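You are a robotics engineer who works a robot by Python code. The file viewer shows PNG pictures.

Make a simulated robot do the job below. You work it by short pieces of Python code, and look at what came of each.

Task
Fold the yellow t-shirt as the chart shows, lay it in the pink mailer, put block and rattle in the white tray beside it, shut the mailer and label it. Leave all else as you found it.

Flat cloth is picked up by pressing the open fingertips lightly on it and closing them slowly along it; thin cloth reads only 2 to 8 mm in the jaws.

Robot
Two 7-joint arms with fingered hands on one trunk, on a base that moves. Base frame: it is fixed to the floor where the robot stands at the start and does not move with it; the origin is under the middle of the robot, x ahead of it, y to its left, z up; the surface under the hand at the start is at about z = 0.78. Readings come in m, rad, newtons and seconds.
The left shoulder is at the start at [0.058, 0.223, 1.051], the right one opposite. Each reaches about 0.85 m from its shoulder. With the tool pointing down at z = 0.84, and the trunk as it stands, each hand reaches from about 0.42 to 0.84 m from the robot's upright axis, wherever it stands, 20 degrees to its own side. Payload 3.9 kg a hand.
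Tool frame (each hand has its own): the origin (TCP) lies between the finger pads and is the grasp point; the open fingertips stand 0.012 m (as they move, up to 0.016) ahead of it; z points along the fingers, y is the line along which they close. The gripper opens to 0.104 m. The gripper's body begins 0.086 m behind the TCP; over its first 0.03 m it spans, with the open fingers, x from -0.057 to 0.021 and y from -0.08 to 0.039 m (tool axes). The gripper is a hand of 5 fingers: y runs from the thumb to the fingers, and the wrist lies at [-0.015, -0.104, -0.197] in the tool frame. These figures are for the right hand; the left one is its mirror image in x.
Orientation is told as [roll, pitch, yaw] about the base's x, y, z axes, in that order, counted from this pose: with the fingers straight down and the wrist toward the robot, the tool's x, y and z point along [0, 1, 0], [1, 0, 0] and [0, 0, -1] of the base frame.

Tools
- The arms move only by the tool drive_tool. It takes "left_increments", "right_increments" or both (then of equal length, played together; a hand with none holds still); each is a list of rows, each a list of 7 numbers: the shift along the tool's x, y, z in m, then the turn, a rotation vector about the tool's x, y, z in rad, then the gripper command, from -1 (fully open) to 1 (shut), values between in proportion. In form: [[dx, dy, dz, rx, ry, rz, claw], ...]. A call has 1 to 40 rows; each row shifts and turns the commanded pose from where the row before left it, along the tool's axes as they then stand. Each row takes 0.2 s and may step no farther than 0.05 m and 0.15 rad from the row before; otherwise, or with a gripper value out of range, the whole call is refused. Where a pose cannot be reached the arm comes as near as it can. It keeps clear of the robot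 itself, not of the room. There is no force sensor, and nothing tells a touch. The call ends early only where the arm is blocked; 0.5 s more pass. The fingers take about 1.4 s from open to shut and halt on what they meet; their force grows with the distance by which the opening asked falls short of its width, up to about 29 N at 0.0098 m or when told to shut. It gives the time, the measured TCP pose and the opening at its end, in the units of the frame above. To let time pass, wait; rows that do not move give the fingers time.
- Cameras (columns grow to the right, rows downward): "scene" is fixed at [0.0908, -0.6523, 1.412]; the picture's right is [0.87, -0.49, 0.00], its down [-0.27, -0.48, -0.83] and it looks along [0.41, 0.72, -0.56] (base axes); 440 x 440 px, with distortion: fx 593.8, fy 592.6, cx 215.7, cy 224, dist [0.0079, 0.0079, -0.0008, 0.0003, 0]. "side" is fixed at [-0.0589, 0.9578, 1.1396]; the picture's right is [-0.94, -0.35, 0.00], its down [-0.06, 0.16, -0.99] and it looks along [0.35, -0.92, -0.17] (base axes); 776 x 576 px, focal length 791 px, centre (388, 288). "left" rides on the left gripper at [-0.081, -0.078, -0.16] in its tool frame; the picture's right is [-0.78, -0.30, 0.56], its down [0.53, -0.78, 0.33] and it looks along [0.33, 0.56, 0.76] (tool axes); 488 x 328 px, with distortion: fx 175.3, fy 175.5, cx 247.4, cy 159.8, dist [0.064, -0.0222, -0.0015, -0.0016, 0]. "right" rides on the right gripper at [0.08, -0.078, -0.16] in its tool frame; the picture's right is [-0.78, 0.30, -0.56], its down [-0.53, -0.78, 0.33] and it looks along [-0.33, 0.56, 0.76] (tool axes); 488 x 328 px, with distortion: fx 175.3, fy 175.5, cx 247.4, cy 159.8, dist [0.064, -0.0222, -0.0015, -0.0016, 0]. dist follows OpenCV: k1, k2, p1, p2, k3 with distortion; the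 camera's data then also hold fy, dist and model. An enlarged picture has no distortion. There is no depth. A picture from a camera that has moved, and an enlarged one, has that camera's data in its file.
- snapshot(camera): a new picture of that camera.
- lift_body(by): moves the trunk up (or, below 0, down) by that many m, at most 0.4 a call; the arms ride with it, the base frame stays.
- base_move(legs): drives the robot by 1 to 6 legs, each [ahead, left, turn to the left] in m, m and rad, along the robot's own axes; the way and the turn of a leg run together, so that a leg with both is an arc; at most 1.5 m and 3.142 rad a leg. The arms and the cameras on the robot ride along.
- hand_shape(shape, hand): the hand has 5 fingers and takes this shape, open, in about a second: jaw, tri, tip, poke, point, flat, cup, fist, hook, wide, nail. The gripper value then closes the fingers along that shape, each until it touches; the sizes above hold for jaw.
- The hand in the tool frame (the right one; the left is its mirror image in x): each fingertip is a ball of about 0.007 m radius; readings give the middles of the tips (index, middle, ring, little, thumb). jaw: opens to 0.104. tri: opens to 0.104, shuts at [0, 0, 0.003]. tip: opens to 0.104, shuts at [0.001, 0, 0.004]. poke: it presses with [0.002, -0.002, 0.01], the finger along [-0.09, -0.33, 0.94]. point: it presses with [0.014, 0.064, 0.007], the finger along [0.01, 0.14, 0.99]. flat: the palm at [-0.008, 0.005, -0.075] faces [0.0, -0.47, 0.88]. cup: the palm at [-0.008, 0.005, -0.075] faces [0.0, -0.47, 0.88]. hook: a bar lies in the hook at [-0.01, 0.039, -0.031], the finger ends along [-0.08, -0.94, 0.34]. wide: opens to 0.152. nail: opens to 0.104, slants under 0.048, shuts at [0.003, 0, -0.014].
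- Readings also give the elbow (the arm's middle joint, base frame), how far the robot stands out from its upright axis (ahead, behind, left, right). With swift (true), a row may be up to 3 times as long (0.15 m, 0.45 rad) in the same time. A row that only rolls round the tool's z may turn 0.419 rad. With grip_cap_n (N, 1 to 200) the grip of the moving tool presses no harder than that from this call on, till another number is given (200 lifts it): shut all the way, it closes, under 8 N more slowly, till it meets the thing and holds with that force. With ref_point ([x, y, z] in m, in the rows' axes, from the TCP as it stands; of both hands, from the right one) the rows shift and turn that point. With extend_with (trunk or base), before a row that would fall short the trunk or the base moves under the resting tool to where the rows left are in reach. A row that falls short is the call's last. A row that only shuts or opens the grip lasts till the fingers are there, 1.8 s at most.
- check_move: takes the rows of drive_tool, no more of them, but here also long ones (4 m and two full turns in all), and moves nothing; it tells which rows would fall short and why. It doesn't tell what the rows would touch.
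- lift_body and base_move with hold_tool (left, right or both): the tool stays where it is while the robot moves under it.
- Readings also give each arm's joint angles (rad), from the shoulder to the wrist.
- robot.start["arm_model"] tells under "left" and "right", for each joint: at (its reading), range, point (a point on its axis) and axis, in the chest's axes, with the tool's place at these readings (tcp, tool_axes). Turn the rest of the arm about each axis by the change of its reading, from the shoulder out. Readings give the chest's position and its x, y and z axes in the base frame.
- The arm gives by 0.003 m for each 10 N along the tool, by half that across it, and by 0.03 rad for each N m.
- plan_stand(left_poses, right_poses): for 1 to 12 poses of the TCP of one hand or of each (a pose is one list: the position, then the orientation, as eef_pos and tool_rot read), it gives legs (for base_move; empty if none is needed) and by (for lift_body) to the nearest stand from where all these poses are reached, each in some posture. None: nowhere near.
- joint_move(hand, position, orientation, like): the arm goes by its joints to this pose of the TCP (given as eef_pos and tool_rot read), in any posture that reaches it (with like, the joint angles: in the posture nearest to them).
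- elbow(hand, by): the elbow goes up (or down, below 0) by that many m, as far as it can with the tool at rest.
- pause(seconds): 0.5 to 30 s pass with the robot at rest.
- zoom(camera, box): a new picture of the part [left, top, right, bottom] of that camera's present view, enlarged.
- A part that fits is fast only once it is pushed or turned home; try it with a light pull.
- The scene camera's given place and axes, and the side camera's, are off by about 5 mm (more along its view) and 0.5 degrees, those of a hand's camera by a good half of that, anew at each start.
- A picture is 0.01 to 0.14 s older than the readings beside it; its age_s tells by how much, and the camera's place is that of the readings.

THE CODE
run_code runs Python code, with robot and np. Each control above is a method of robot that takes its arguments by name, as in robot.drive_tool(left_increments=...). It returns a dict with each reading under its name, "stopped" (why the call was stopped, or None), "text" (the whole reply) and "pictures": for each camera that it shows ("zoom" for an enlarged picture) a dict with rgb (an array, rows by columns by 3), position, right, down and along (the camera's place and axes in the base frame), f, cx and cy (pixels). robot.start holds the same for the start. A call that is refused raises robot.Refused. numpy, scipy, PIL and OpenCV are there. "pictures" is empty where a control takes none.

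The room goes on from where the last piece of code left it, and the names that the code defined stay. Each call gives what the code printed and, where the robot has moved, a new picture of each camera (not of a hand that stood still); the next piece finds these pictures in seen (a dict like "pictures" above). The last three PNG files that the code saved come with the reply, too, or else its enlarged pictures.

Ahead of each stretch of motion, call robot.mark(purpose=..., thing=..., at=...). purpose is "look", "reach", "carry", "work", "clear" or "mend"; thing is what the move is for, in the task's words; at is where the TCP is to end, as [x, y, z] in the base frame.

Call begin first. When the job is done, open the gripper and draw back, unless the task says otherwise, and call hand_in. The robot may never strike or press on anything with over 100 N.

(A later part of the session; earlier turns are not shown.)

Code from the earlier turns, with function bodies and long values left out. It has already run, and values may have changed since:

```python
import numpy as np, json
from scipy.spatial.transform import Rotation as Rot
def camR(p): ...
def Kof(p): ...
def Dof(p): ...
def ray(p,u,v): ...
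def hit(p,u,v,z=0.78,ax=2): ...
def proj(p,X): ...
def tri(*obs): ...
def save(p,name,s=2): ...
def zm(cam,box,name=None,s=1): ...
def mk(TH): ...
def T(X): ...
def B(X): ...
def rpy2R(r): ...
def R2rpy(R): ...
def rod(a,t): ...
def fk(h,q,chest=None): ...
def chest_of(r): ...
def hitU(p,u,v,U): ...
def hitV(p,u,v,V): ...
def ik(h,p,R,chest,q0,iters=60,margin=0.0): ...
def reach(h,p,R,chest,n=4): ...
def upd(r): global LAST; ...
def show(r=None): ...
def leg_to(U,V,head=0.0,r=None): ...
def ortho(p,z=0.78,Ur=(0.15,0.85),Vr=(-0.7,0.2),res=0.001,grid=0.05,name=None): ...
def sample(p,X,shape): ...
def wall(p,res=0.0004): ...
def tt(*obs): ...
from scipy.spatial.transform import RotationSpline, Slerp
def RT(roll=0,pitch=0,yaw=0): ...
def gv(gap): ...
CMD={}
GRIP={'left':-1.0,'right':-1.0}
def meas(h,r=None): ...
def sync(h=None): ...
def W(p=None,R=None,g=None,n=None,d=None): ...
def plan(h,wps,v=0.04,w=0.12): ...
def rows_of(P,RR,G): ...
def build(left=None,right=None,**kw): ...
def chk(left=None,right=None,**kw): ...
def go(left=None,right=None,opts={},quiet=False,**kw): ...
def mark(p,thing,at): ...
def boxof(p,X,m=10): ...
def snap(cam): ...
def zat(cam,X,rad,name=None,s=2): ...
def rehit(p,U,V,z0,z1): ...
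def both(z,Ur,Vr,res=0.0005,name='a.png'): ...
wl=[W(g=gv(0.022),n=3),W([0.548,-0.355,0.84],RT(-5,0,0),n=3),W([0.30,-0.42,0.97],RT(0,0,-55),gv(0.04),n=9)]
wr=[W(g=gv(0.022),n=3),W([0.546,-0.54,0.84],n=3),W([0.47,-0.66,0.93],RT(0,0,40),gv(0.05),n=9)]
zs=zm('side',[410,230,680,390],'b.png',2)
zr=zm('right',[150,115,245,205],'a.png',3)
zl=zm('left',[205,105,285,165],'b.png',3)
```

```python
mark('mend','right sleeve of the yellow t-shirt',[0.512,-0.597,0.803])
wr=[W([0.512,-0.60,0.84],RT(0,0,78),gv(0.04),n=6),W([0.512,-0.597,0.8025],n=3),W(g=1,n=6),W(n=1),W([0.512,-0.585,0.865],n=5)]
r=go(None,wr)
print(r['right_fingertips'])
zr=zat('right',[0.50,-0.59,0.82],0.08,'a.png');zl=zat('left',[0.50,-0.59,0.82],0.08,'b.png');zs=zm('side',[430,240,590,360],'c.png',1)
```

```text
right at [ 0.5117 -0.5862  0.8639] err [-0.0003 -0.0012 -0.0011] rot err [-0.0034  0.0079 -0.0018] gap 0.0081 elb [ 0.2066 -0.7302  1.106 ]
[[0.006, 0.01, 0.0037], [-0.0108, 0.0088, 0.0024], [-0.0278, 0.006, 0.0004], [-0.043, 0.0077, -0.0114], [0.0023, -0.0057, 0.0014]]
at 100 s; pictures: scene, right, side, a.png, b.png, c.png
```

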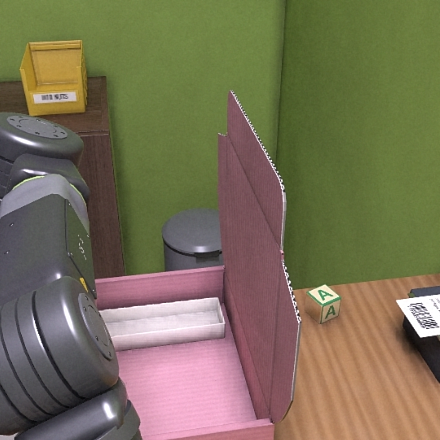

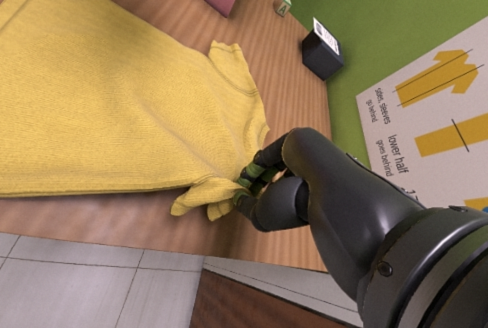

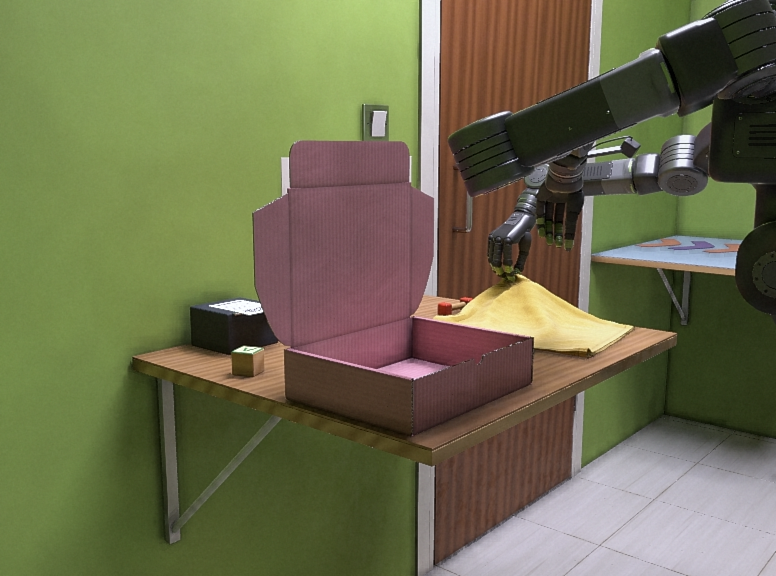

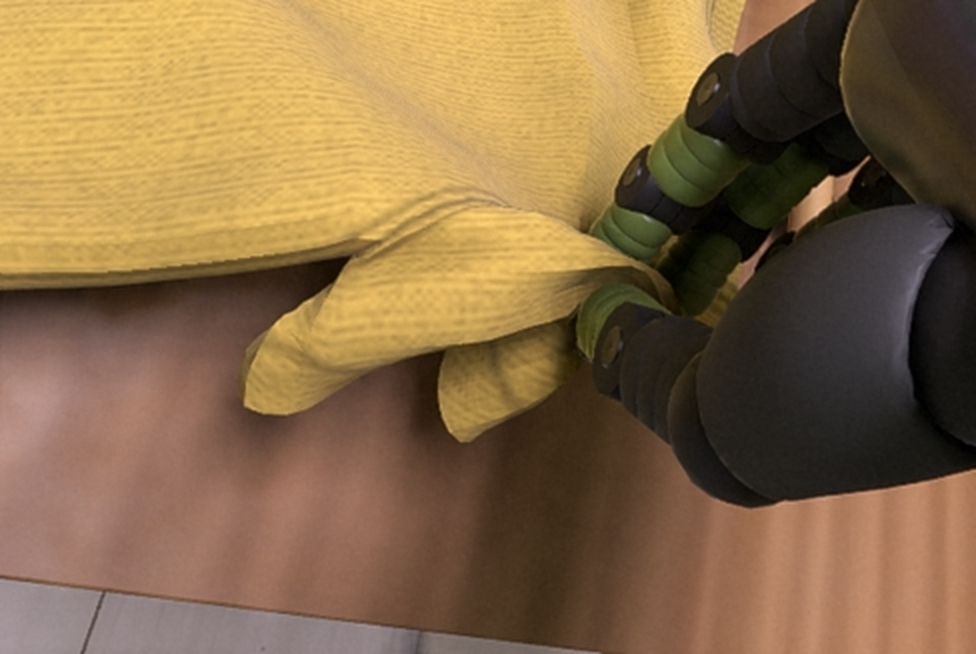

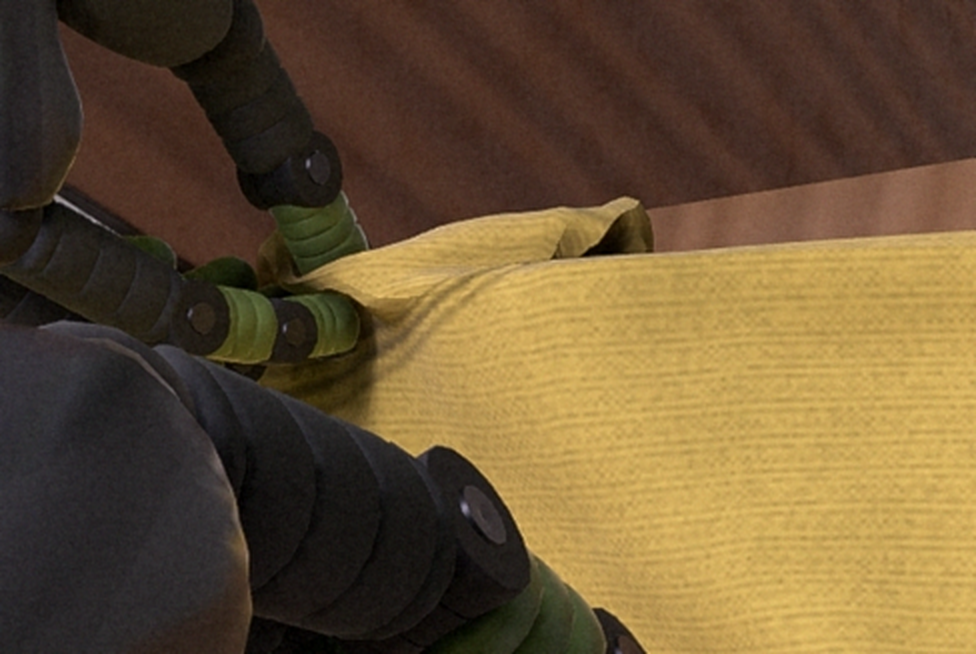

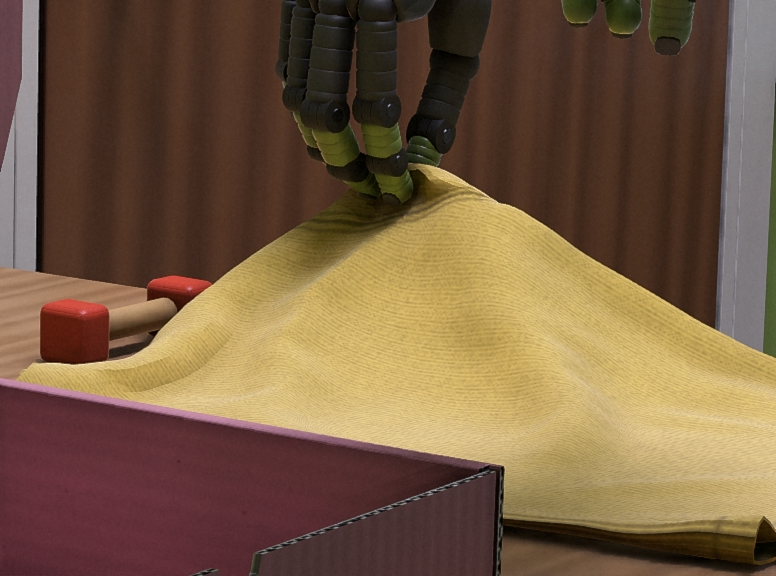

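```python
wr=[W([0.512,-0.592,0.838],n=3),W([0.515,-0.565,0.817],n=3),W([0.518,-0.535,0.808],n=3)]
r=go(None,wr)
zr=zat('right',[0.49,-0.58,0.79],0.09,'a.png');zl=zat('left',[0.50,-0.57,0.80],0.09,'b.png');zs=zm('side',[430,240,590,360],'c.png',1)
```

```text
right at [ 0.5185 -0.5364  0.8075] err [ 0.0005 -0.0014 -0.0005] rot err [-0.0019  0.0055 -0.0018] gap 0.0048 elb [ 0.2233 -0.6646  1.101 ]
at 102 s; pictures: scene, right, side, a.png, b.png, c.png
```

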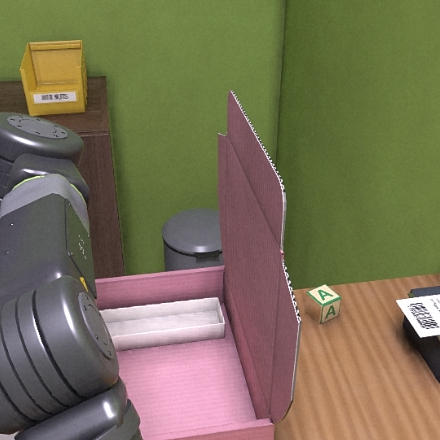

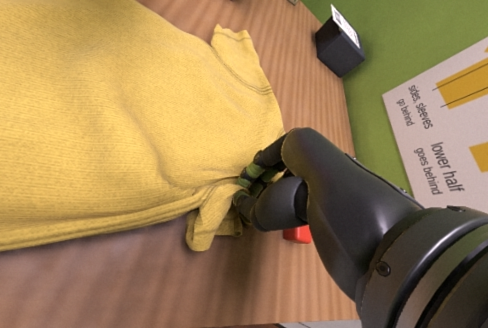

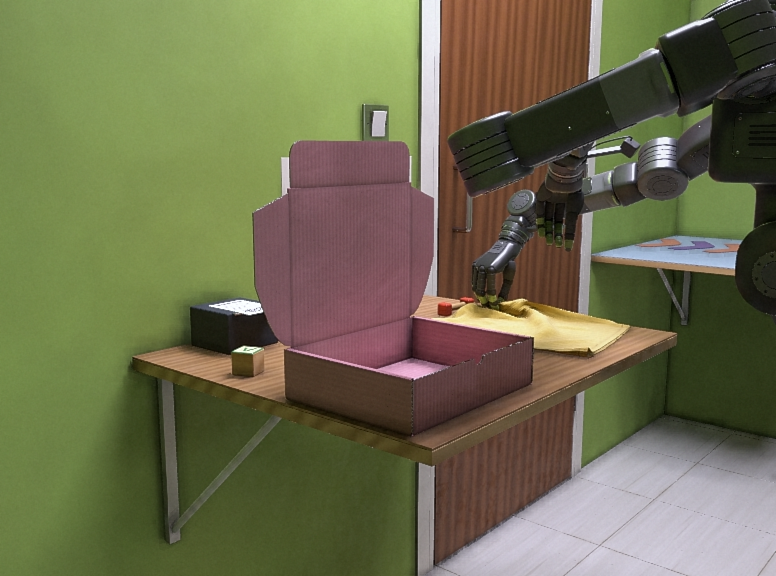

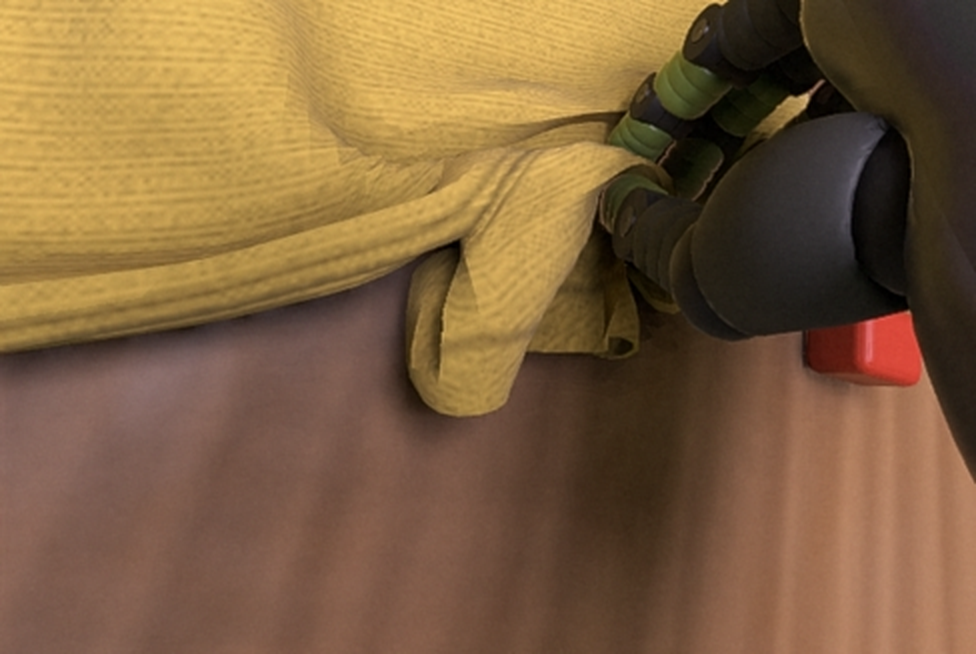

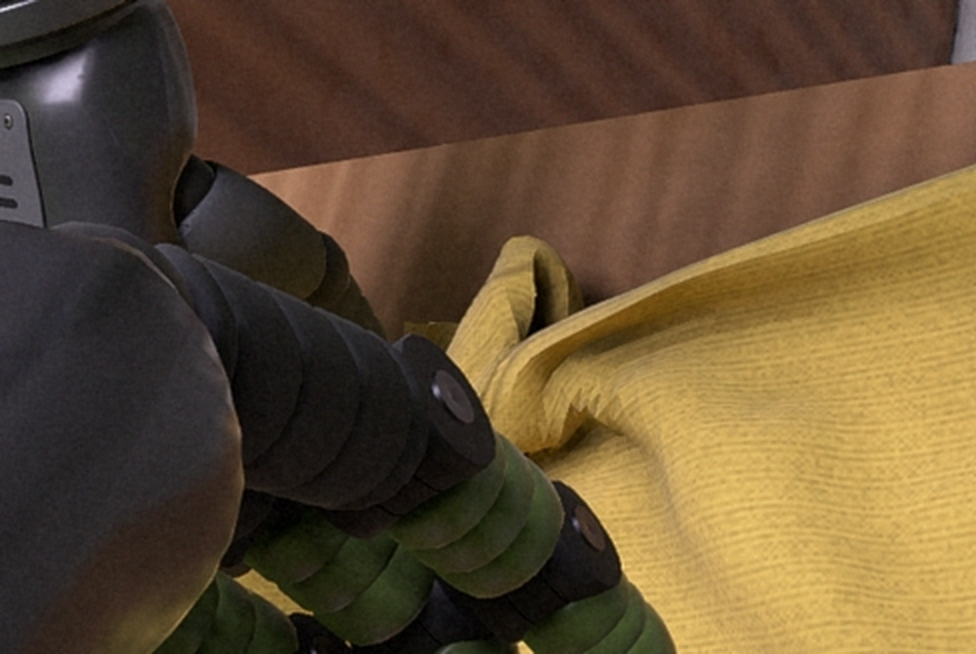

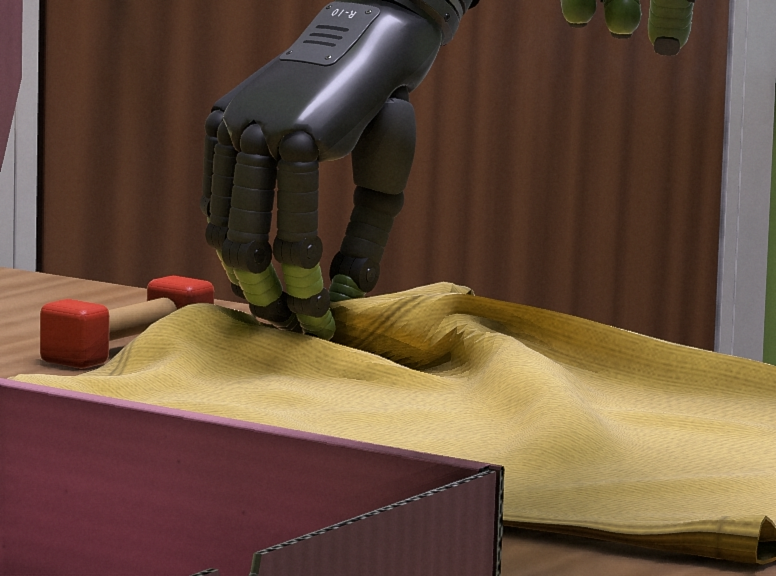

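```python
wr=[W(g=gv(0.028),n=3),W([0.516,-0.54,0.845],n=3),W([0.50,-0.59,0.86],RT(0,0,25),gv(0.07),n=7)]
r=go(None,wr)
zr=zat('right',[0.49,-0.57,0.79],0.085,'a.png',3);zl=zat('left',[0.50,-0.57,0.80],0.085,'b.png',3)
ortho(zr,0.787,(0.42,0.60),(-0.65,-0.47),0.0002,name='c.png');
```

```text
right at [ 0.5004 -0.5914  0.8597] err [ 0.0004 -0.0014 -0.0003] rot err [ 0.0045  0.0021 -0.0018] gap 0.0692 elb [ 0.1416 -0.7888  1.069 ]
at 107 s; pictures: scene, right, side, a.png, b.png, c.png
```

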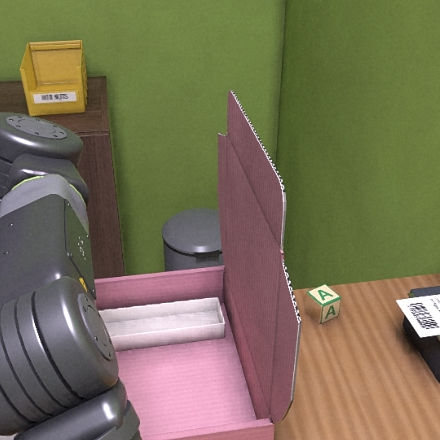

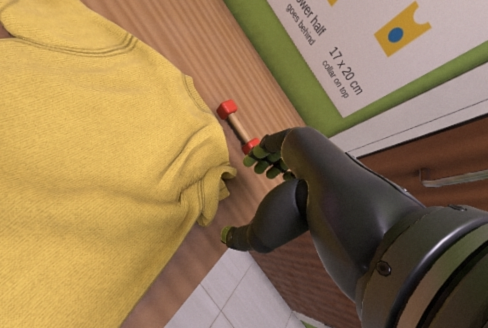

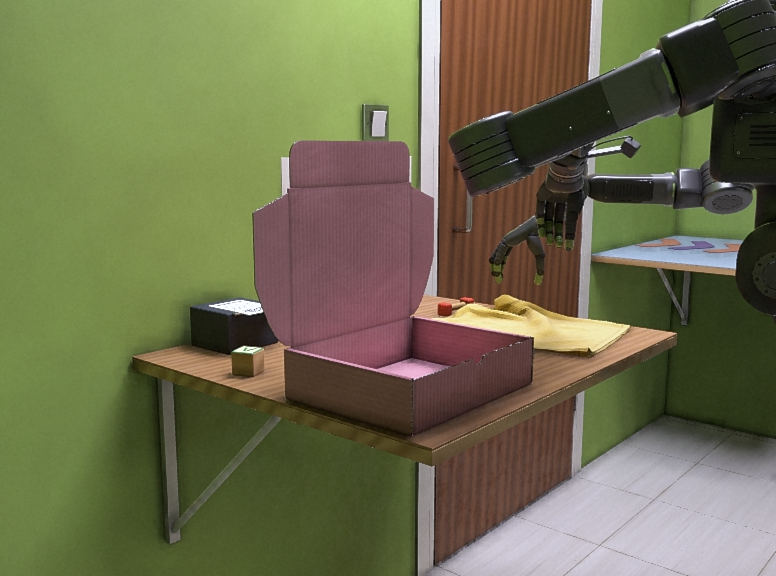

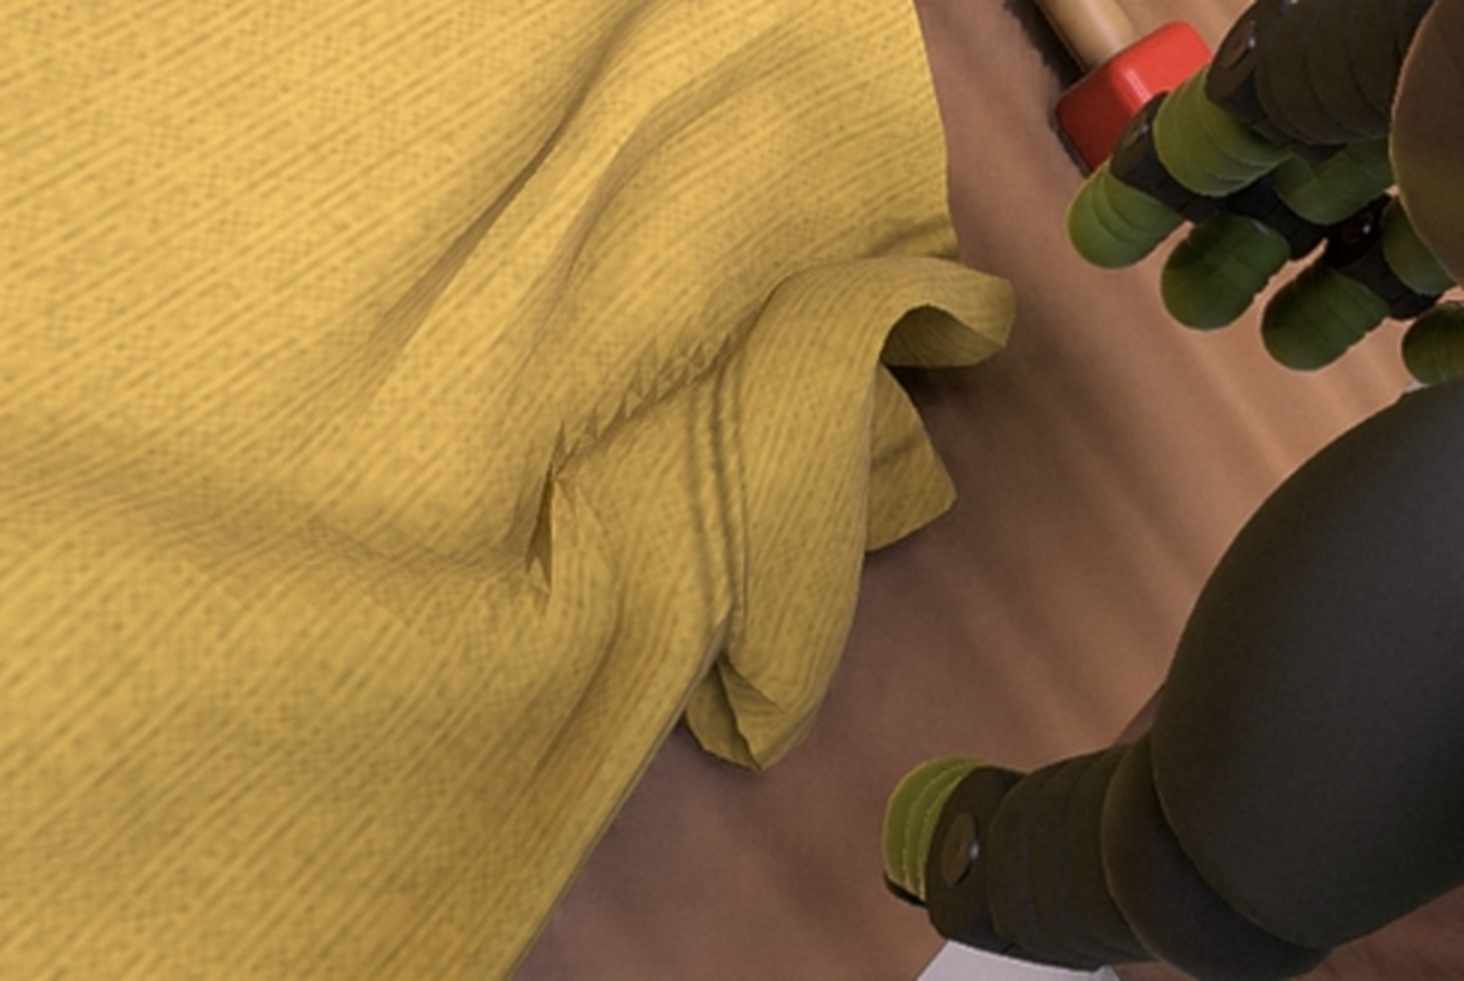

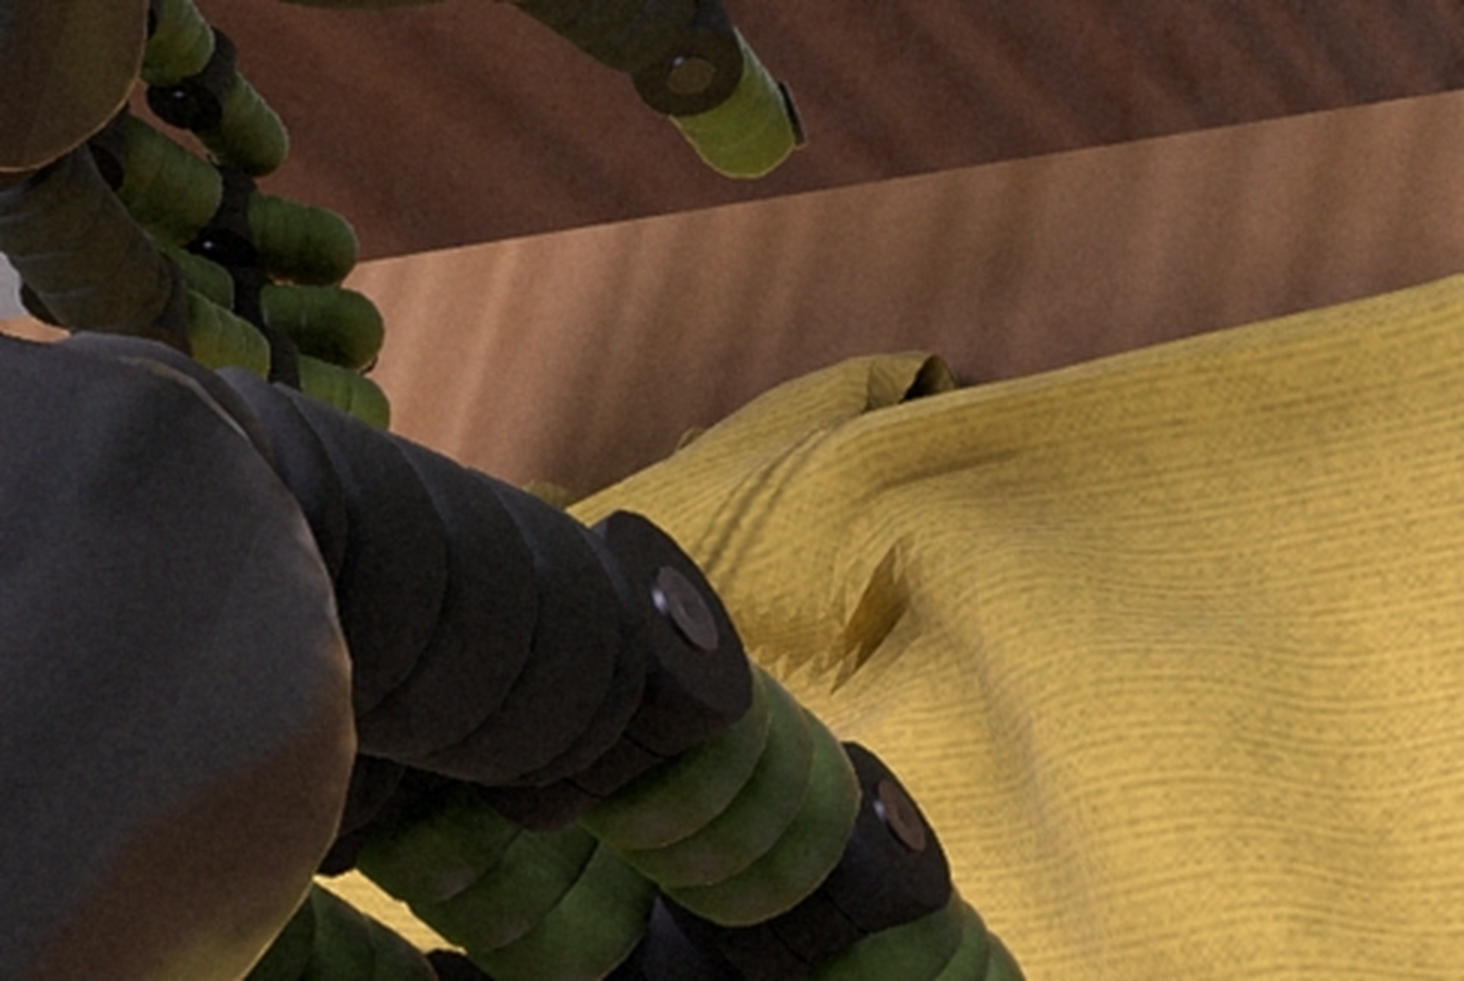

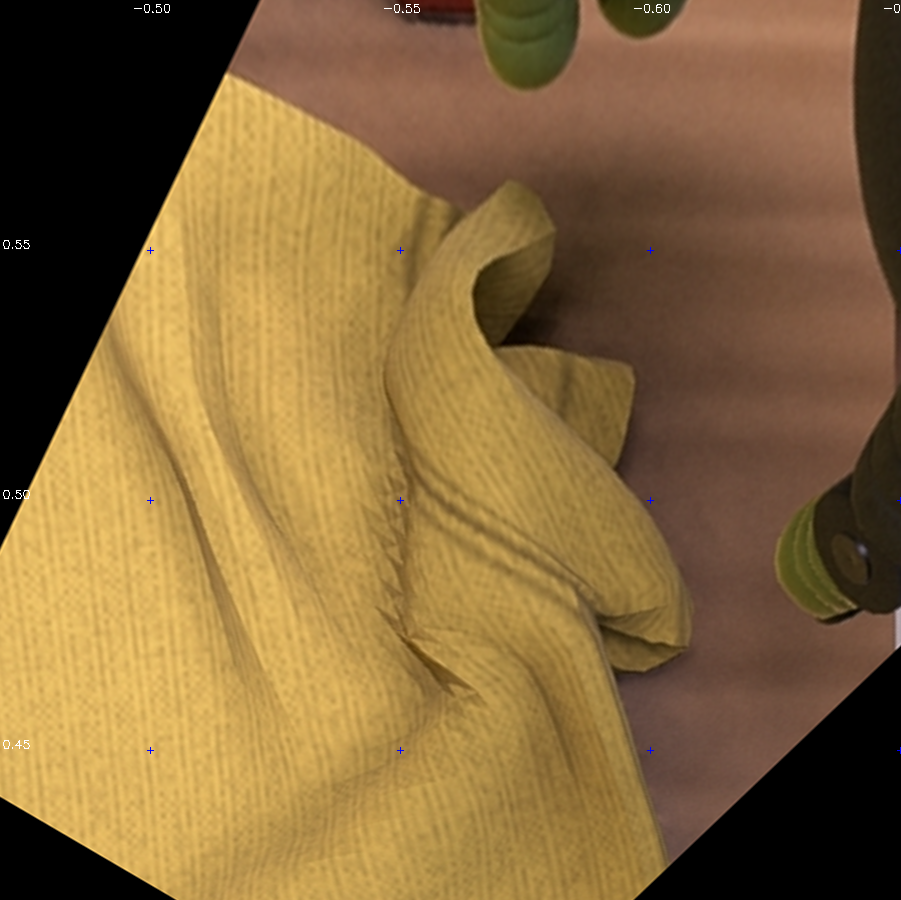

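```python
sync('right')
mark('reach','right sleeve of the yellow t-shirt',[0.526,-0.585,0.791])
wr=[W([0.531,-0.586,0.815],RT(0,0,8),gv(0.03),n=4),W([0.526,-0.585,0.7915],n=3),W(g=1,n=6),W(n=1)]
r=go(None,wr)
print(r['right_fingertips'])
zr=zat('right',[0.52,-0.58,0.79],0.05,'a.png',2)
```

```text
right at [ 0.5254 -0.585   0.7916] err [-0.0006 -0.      0.0001] rot err [-0.0027  0.0047 -0.    ] gap 0.0059 elb [ 0.1513 -0.7363  1.04  ]
[[0.0064, 0.0076, 0.0037], [-0.0111, 0.0087, 0.0026], [-0.0271, 0.005, 0.0015], [-0.0431, 0.0069, -0.012], [-0.0002, -0.0064, 0.0011]]
at 110 s; pictures: scene, right, side, a.png
```

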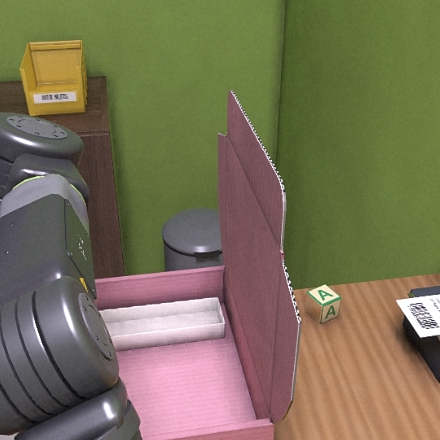

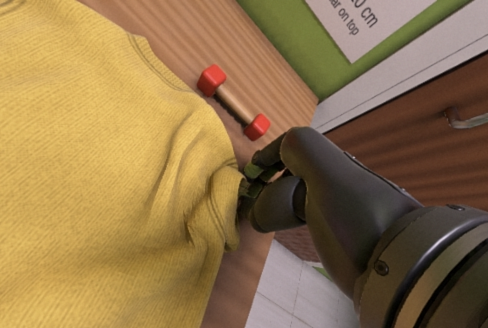

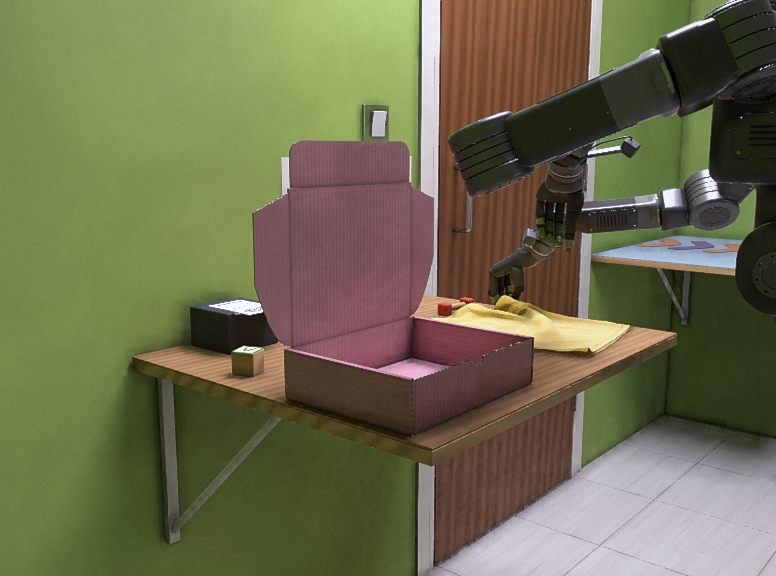

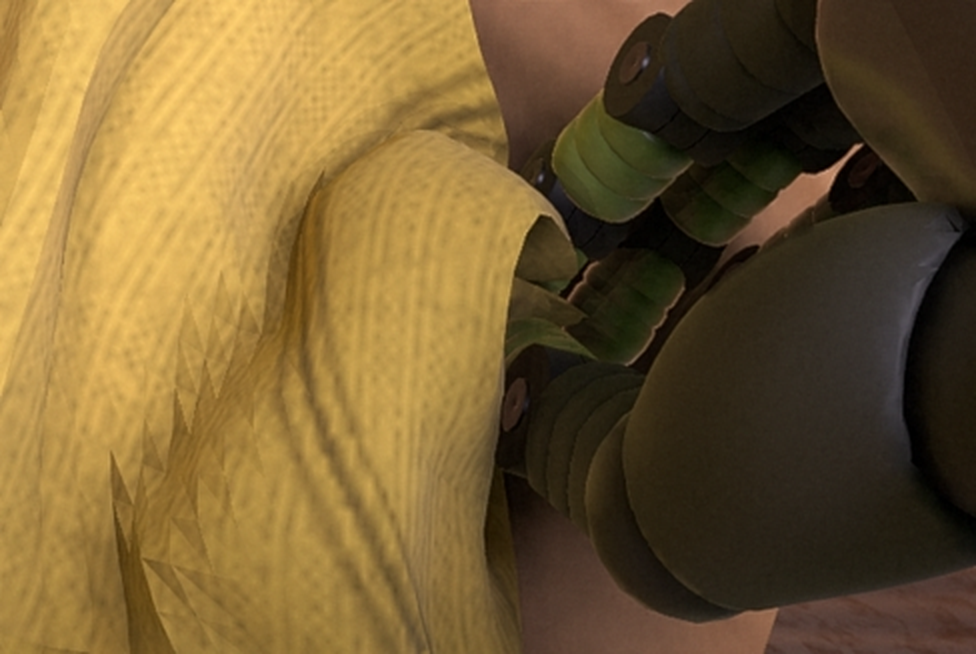

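```python
mark('work','right sleeve of the yellow t-shirt',[0.517,-0.67,0.80])
r=go(None,[W([0.525,-0.595,0.798],n=2),W([0.517,-0.67,0.803],RT(0,0,0),n=6)])
both(0.787,(0.15,0.65),(-0.72,-0.2))
zr=zat('right',[0.50,-0.60,0.79],0.09,'b.png',2)
```

```text
right at [ 0.5161 -0.6702  0.8029] err [-0.0009 -0.0002 -0.0001] rot err [0.002  0.005  0.0016] gap 0.0033 elb [ 0.1284 -0.7817  1.051 ]
at 112 s; pictures: scene, right, side, b.png
```

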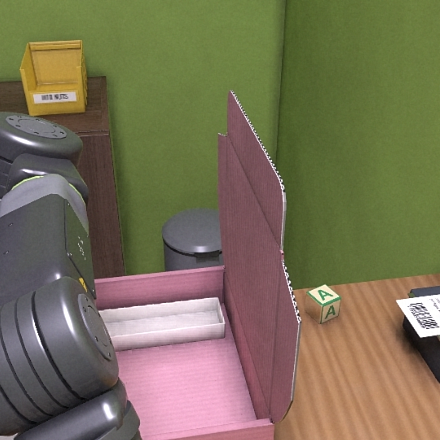

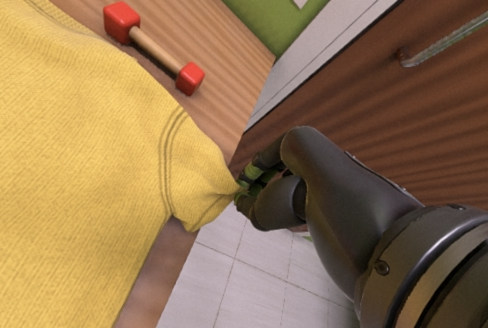

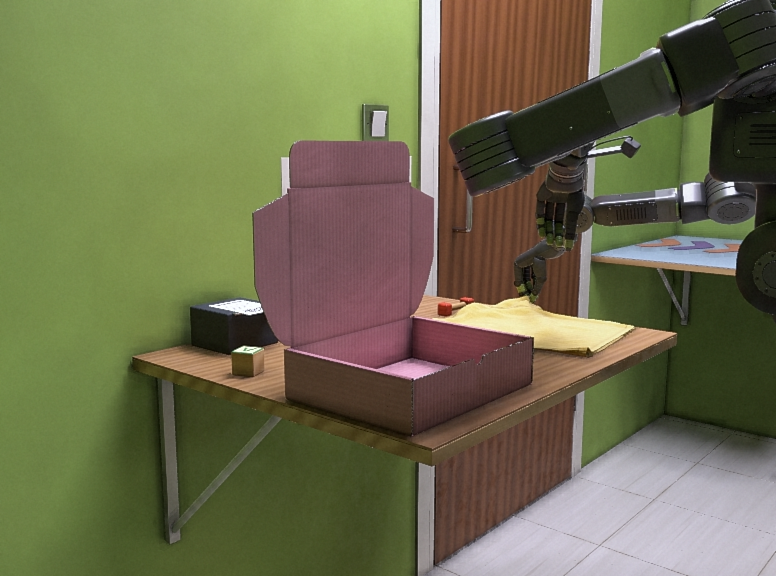

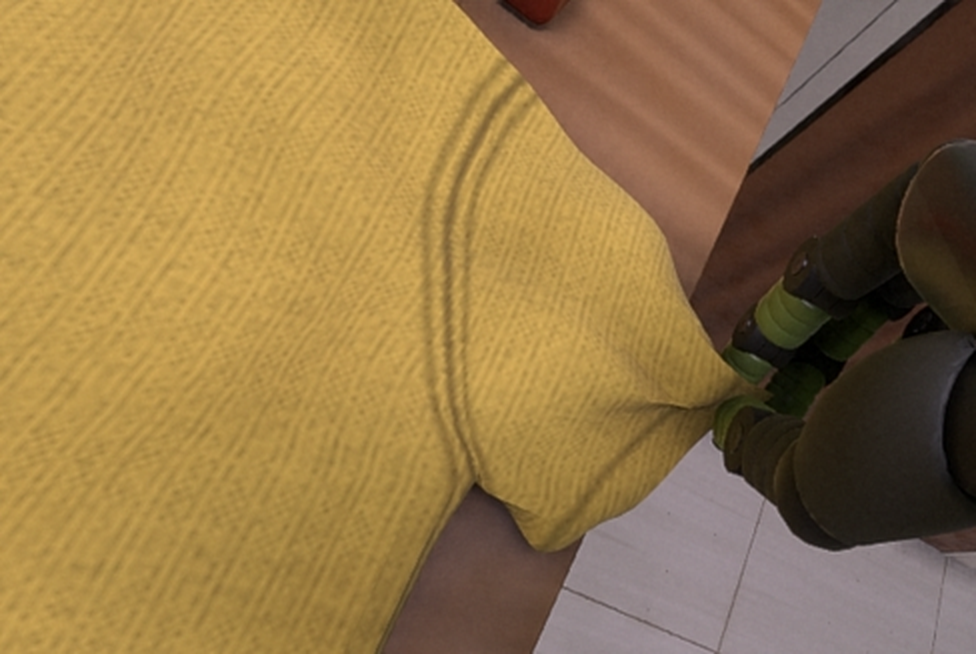

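```python
both(0.785,(0.15,0.65),(-0.72,-0.2),name='o1.png')
zl=zm('left',[240,100,370,290]);ortho(zl,0.785,(0.18,0.45),(-0.68,-0.28),0.0004,name='o2.png');
```

```text
at 112 s; pictures: o2.png
```

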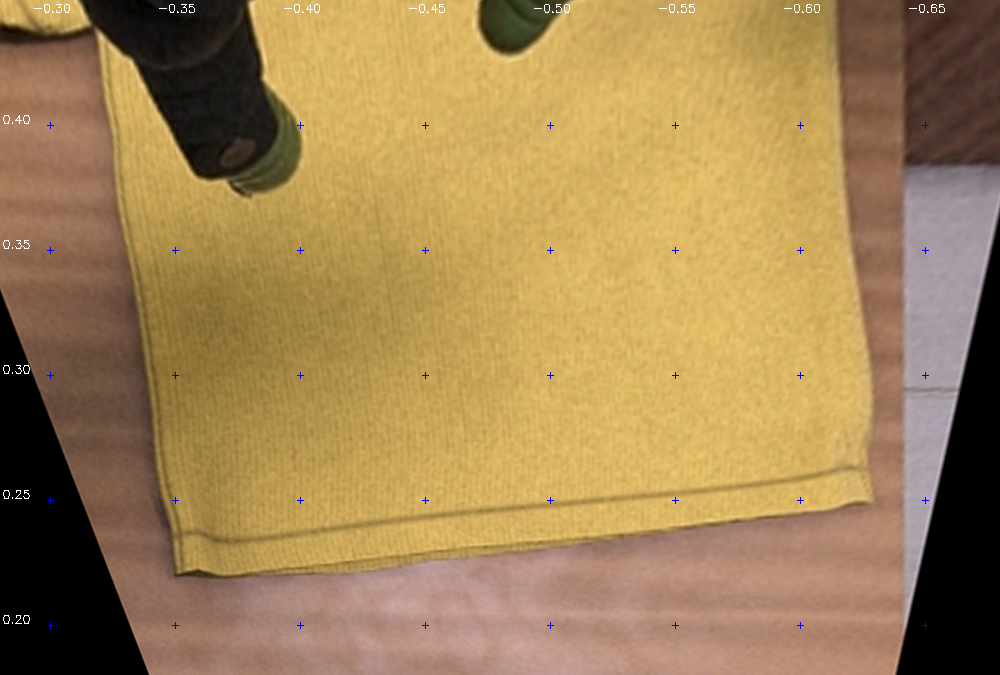

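```python
sync('left')
mark('reach','right hem corner of the yellow t-shirt',[0.271,-0.62,0.791])
wl=[W([0.272,-0.60,0.86],RT(0,0,-80),gv(0.036),n=7),W([0.272,-0.621,0.81],RT(0,0,-84),n=3),W([0.272,-0.621,0.7915],n=3),W(g=1,n=6),W(n=1)]
pl=chk(wl,None)
r=go(wl,None)
print(r['left_fingertips'])
zl=zat('left',CMD['left'][0],0.05,'a.png',2)
both(0.785,(0.15,0.65),(-0.70,-0.22),name='o1.png')
```

```text
left_increments 20 max 0.0405 0.063
every row is in reach
left fingertips at the last pose, as now bent (base frame): [[0.033, -0.7, 0.787], [0.05, -0.704, 0.787], [0.066, -0.708, 0.79], [0.08, -0.714, 0.803], [0.053, -0.649, 0.788]]
left at [ 0.271  -0.6205  0.7914] err [-0.001   0.0005 -0.0001] rot err [ 0.003   0.0003 -0.0033] gap 0.01 elb [ 0.1988 -0.2303  1.065 ]
[[-0.006, 0.0104, 0.0029], [0.0115, 0.0118, 0.0031], [0.0278, 0.0075, 0.0], [0.0433, 0.0088, -0.013], [-0.0005, -0.0055, -0.0004]]
at 118 s; pictures: scene, left, side, a.png, o1.png
```

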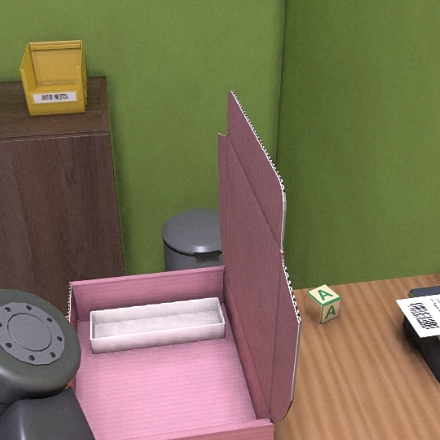

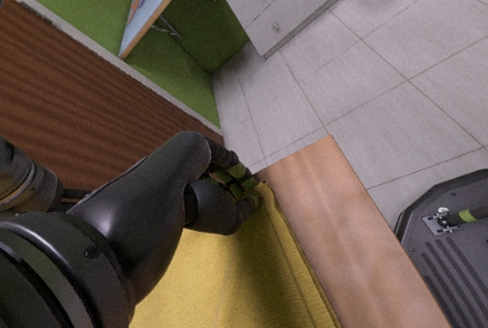

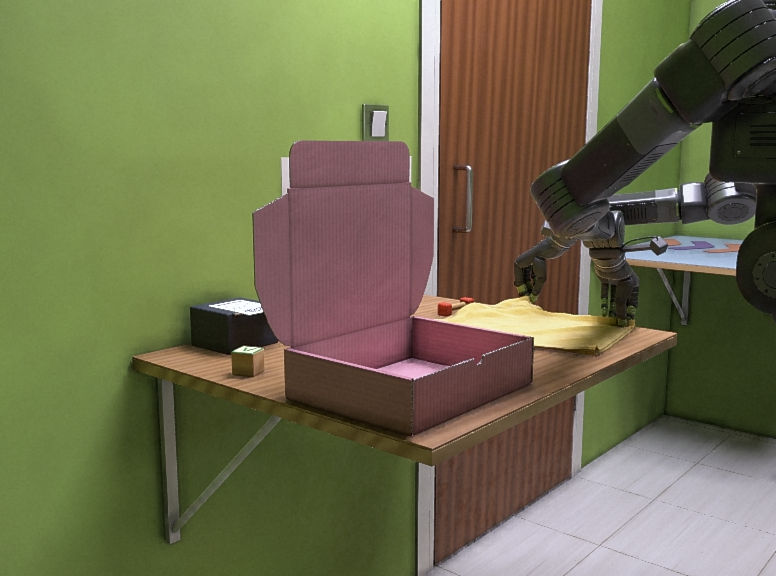

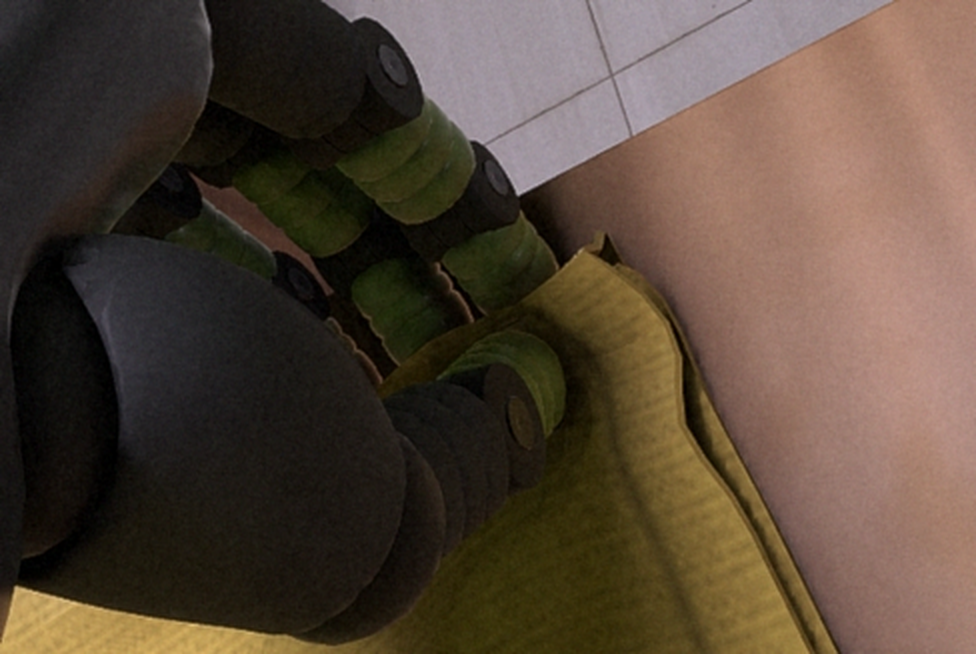

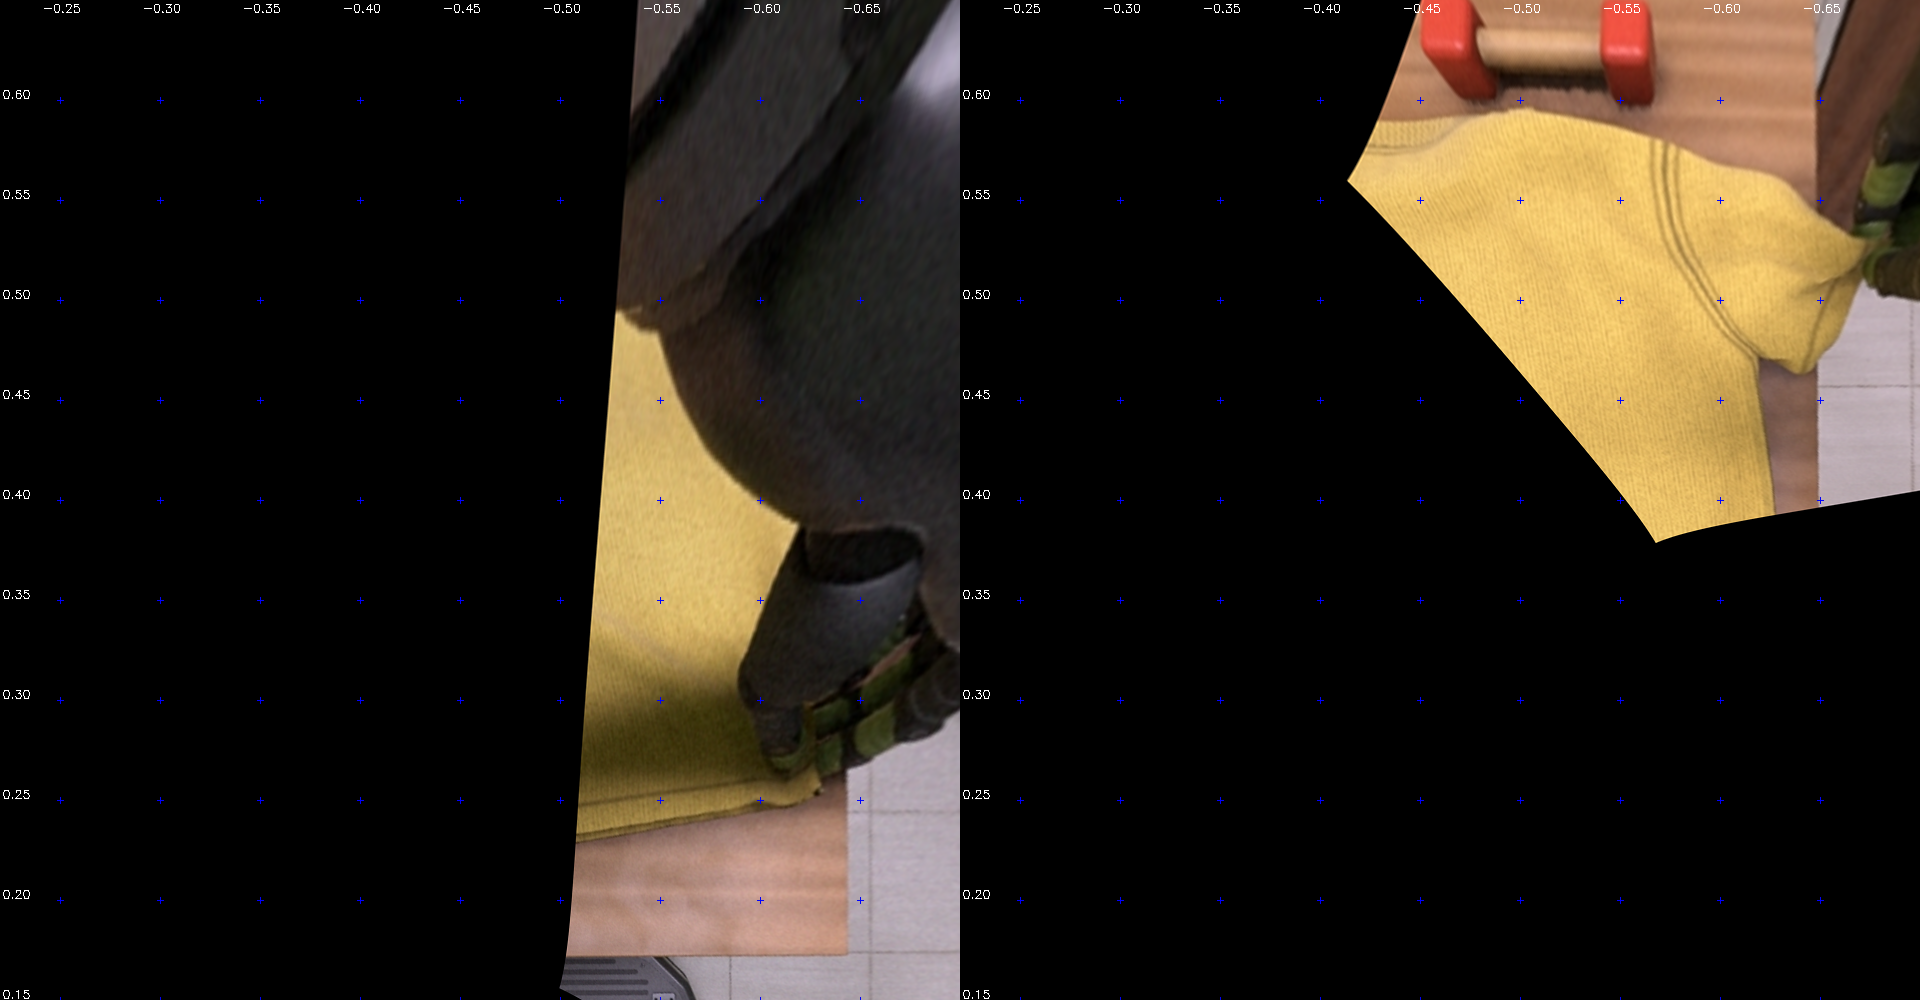

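```python
def arc(h,dvec,hmax,zend,Rend,n=16):
    p0,R0=CMD[h];s=np.linspace(0,1,n+1);e=(1-np.cos(np.pi*s))/2
    P=p0+np.outer(e,[dvec[0],dvec[1],0]);P[:,2]=p0[2]+(zend-p0[2])*e+hmax*np.sin(np.pi*s)
    RR=Slerp([0,1],Rot.from_matrix([R0,Rend]))(s).as_matrix()
    return P,RR,np.full(n+1,GRIP[h])
a_=np.array([0.994,0.111]);n_=np.array([-0.111,0.994])
mark('work','right side of the yellow t-shirt',[0.49,-0.43,0.812])
fl=arc('left',0.088*n_-0.002*a_,0.034,0.801,RT(0,-22,-84))
fr=arc('right',0.243*n_,0.092,0.812,RT(-12,0,25))
pl=chk(fl,fr)
r=go(fl,fr)
both(0.79,(0.17,0.65),(-0.68,-0.22),name='o1.png')
zs=zm('side',[410,230,680,390],'b.png',2)
```

```text
left_increments 16 max 0.0087 0.024
right_increments 16 max 0.0239 0.03
every row is in reach
left fingertips at the last pose, as now bent (base frame): [[0.056, -0.599, 0.802], [0.072, -0.603, 0.802], [0.09, -0.603, 0.804], [0.105, -0.603, 0.815], [0.064, -0.584, 0.799]]
right fingertips at the last pose, as now bent (base frame): [[0.322, -0.563, 0.806], [0.323, -0.58, 0.811], [0.32, -0.595, 0.817], [0.323, -0.608, 0.832], [0.31, -0.57, 0.81]]
left at [ 0.2601 -0.532   0.8008] err [-0.0001  0.0017 -0.0002] rot err [-0.     -0.     -0.0033] gap 0.01 elb [ 0.1798 -0.0862  1.049 ]
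right at [ 0.4894 -0.4276  0.8109] err [-0.0006  0.0008 -0.0011] rot err [-0.0023  0.0012  0.0022] gap 0.0033 elb [ 0.1753 -0.667   1.037 ]
at 122 s; pictures: scene, right, left, side, o1.png, b.png
```

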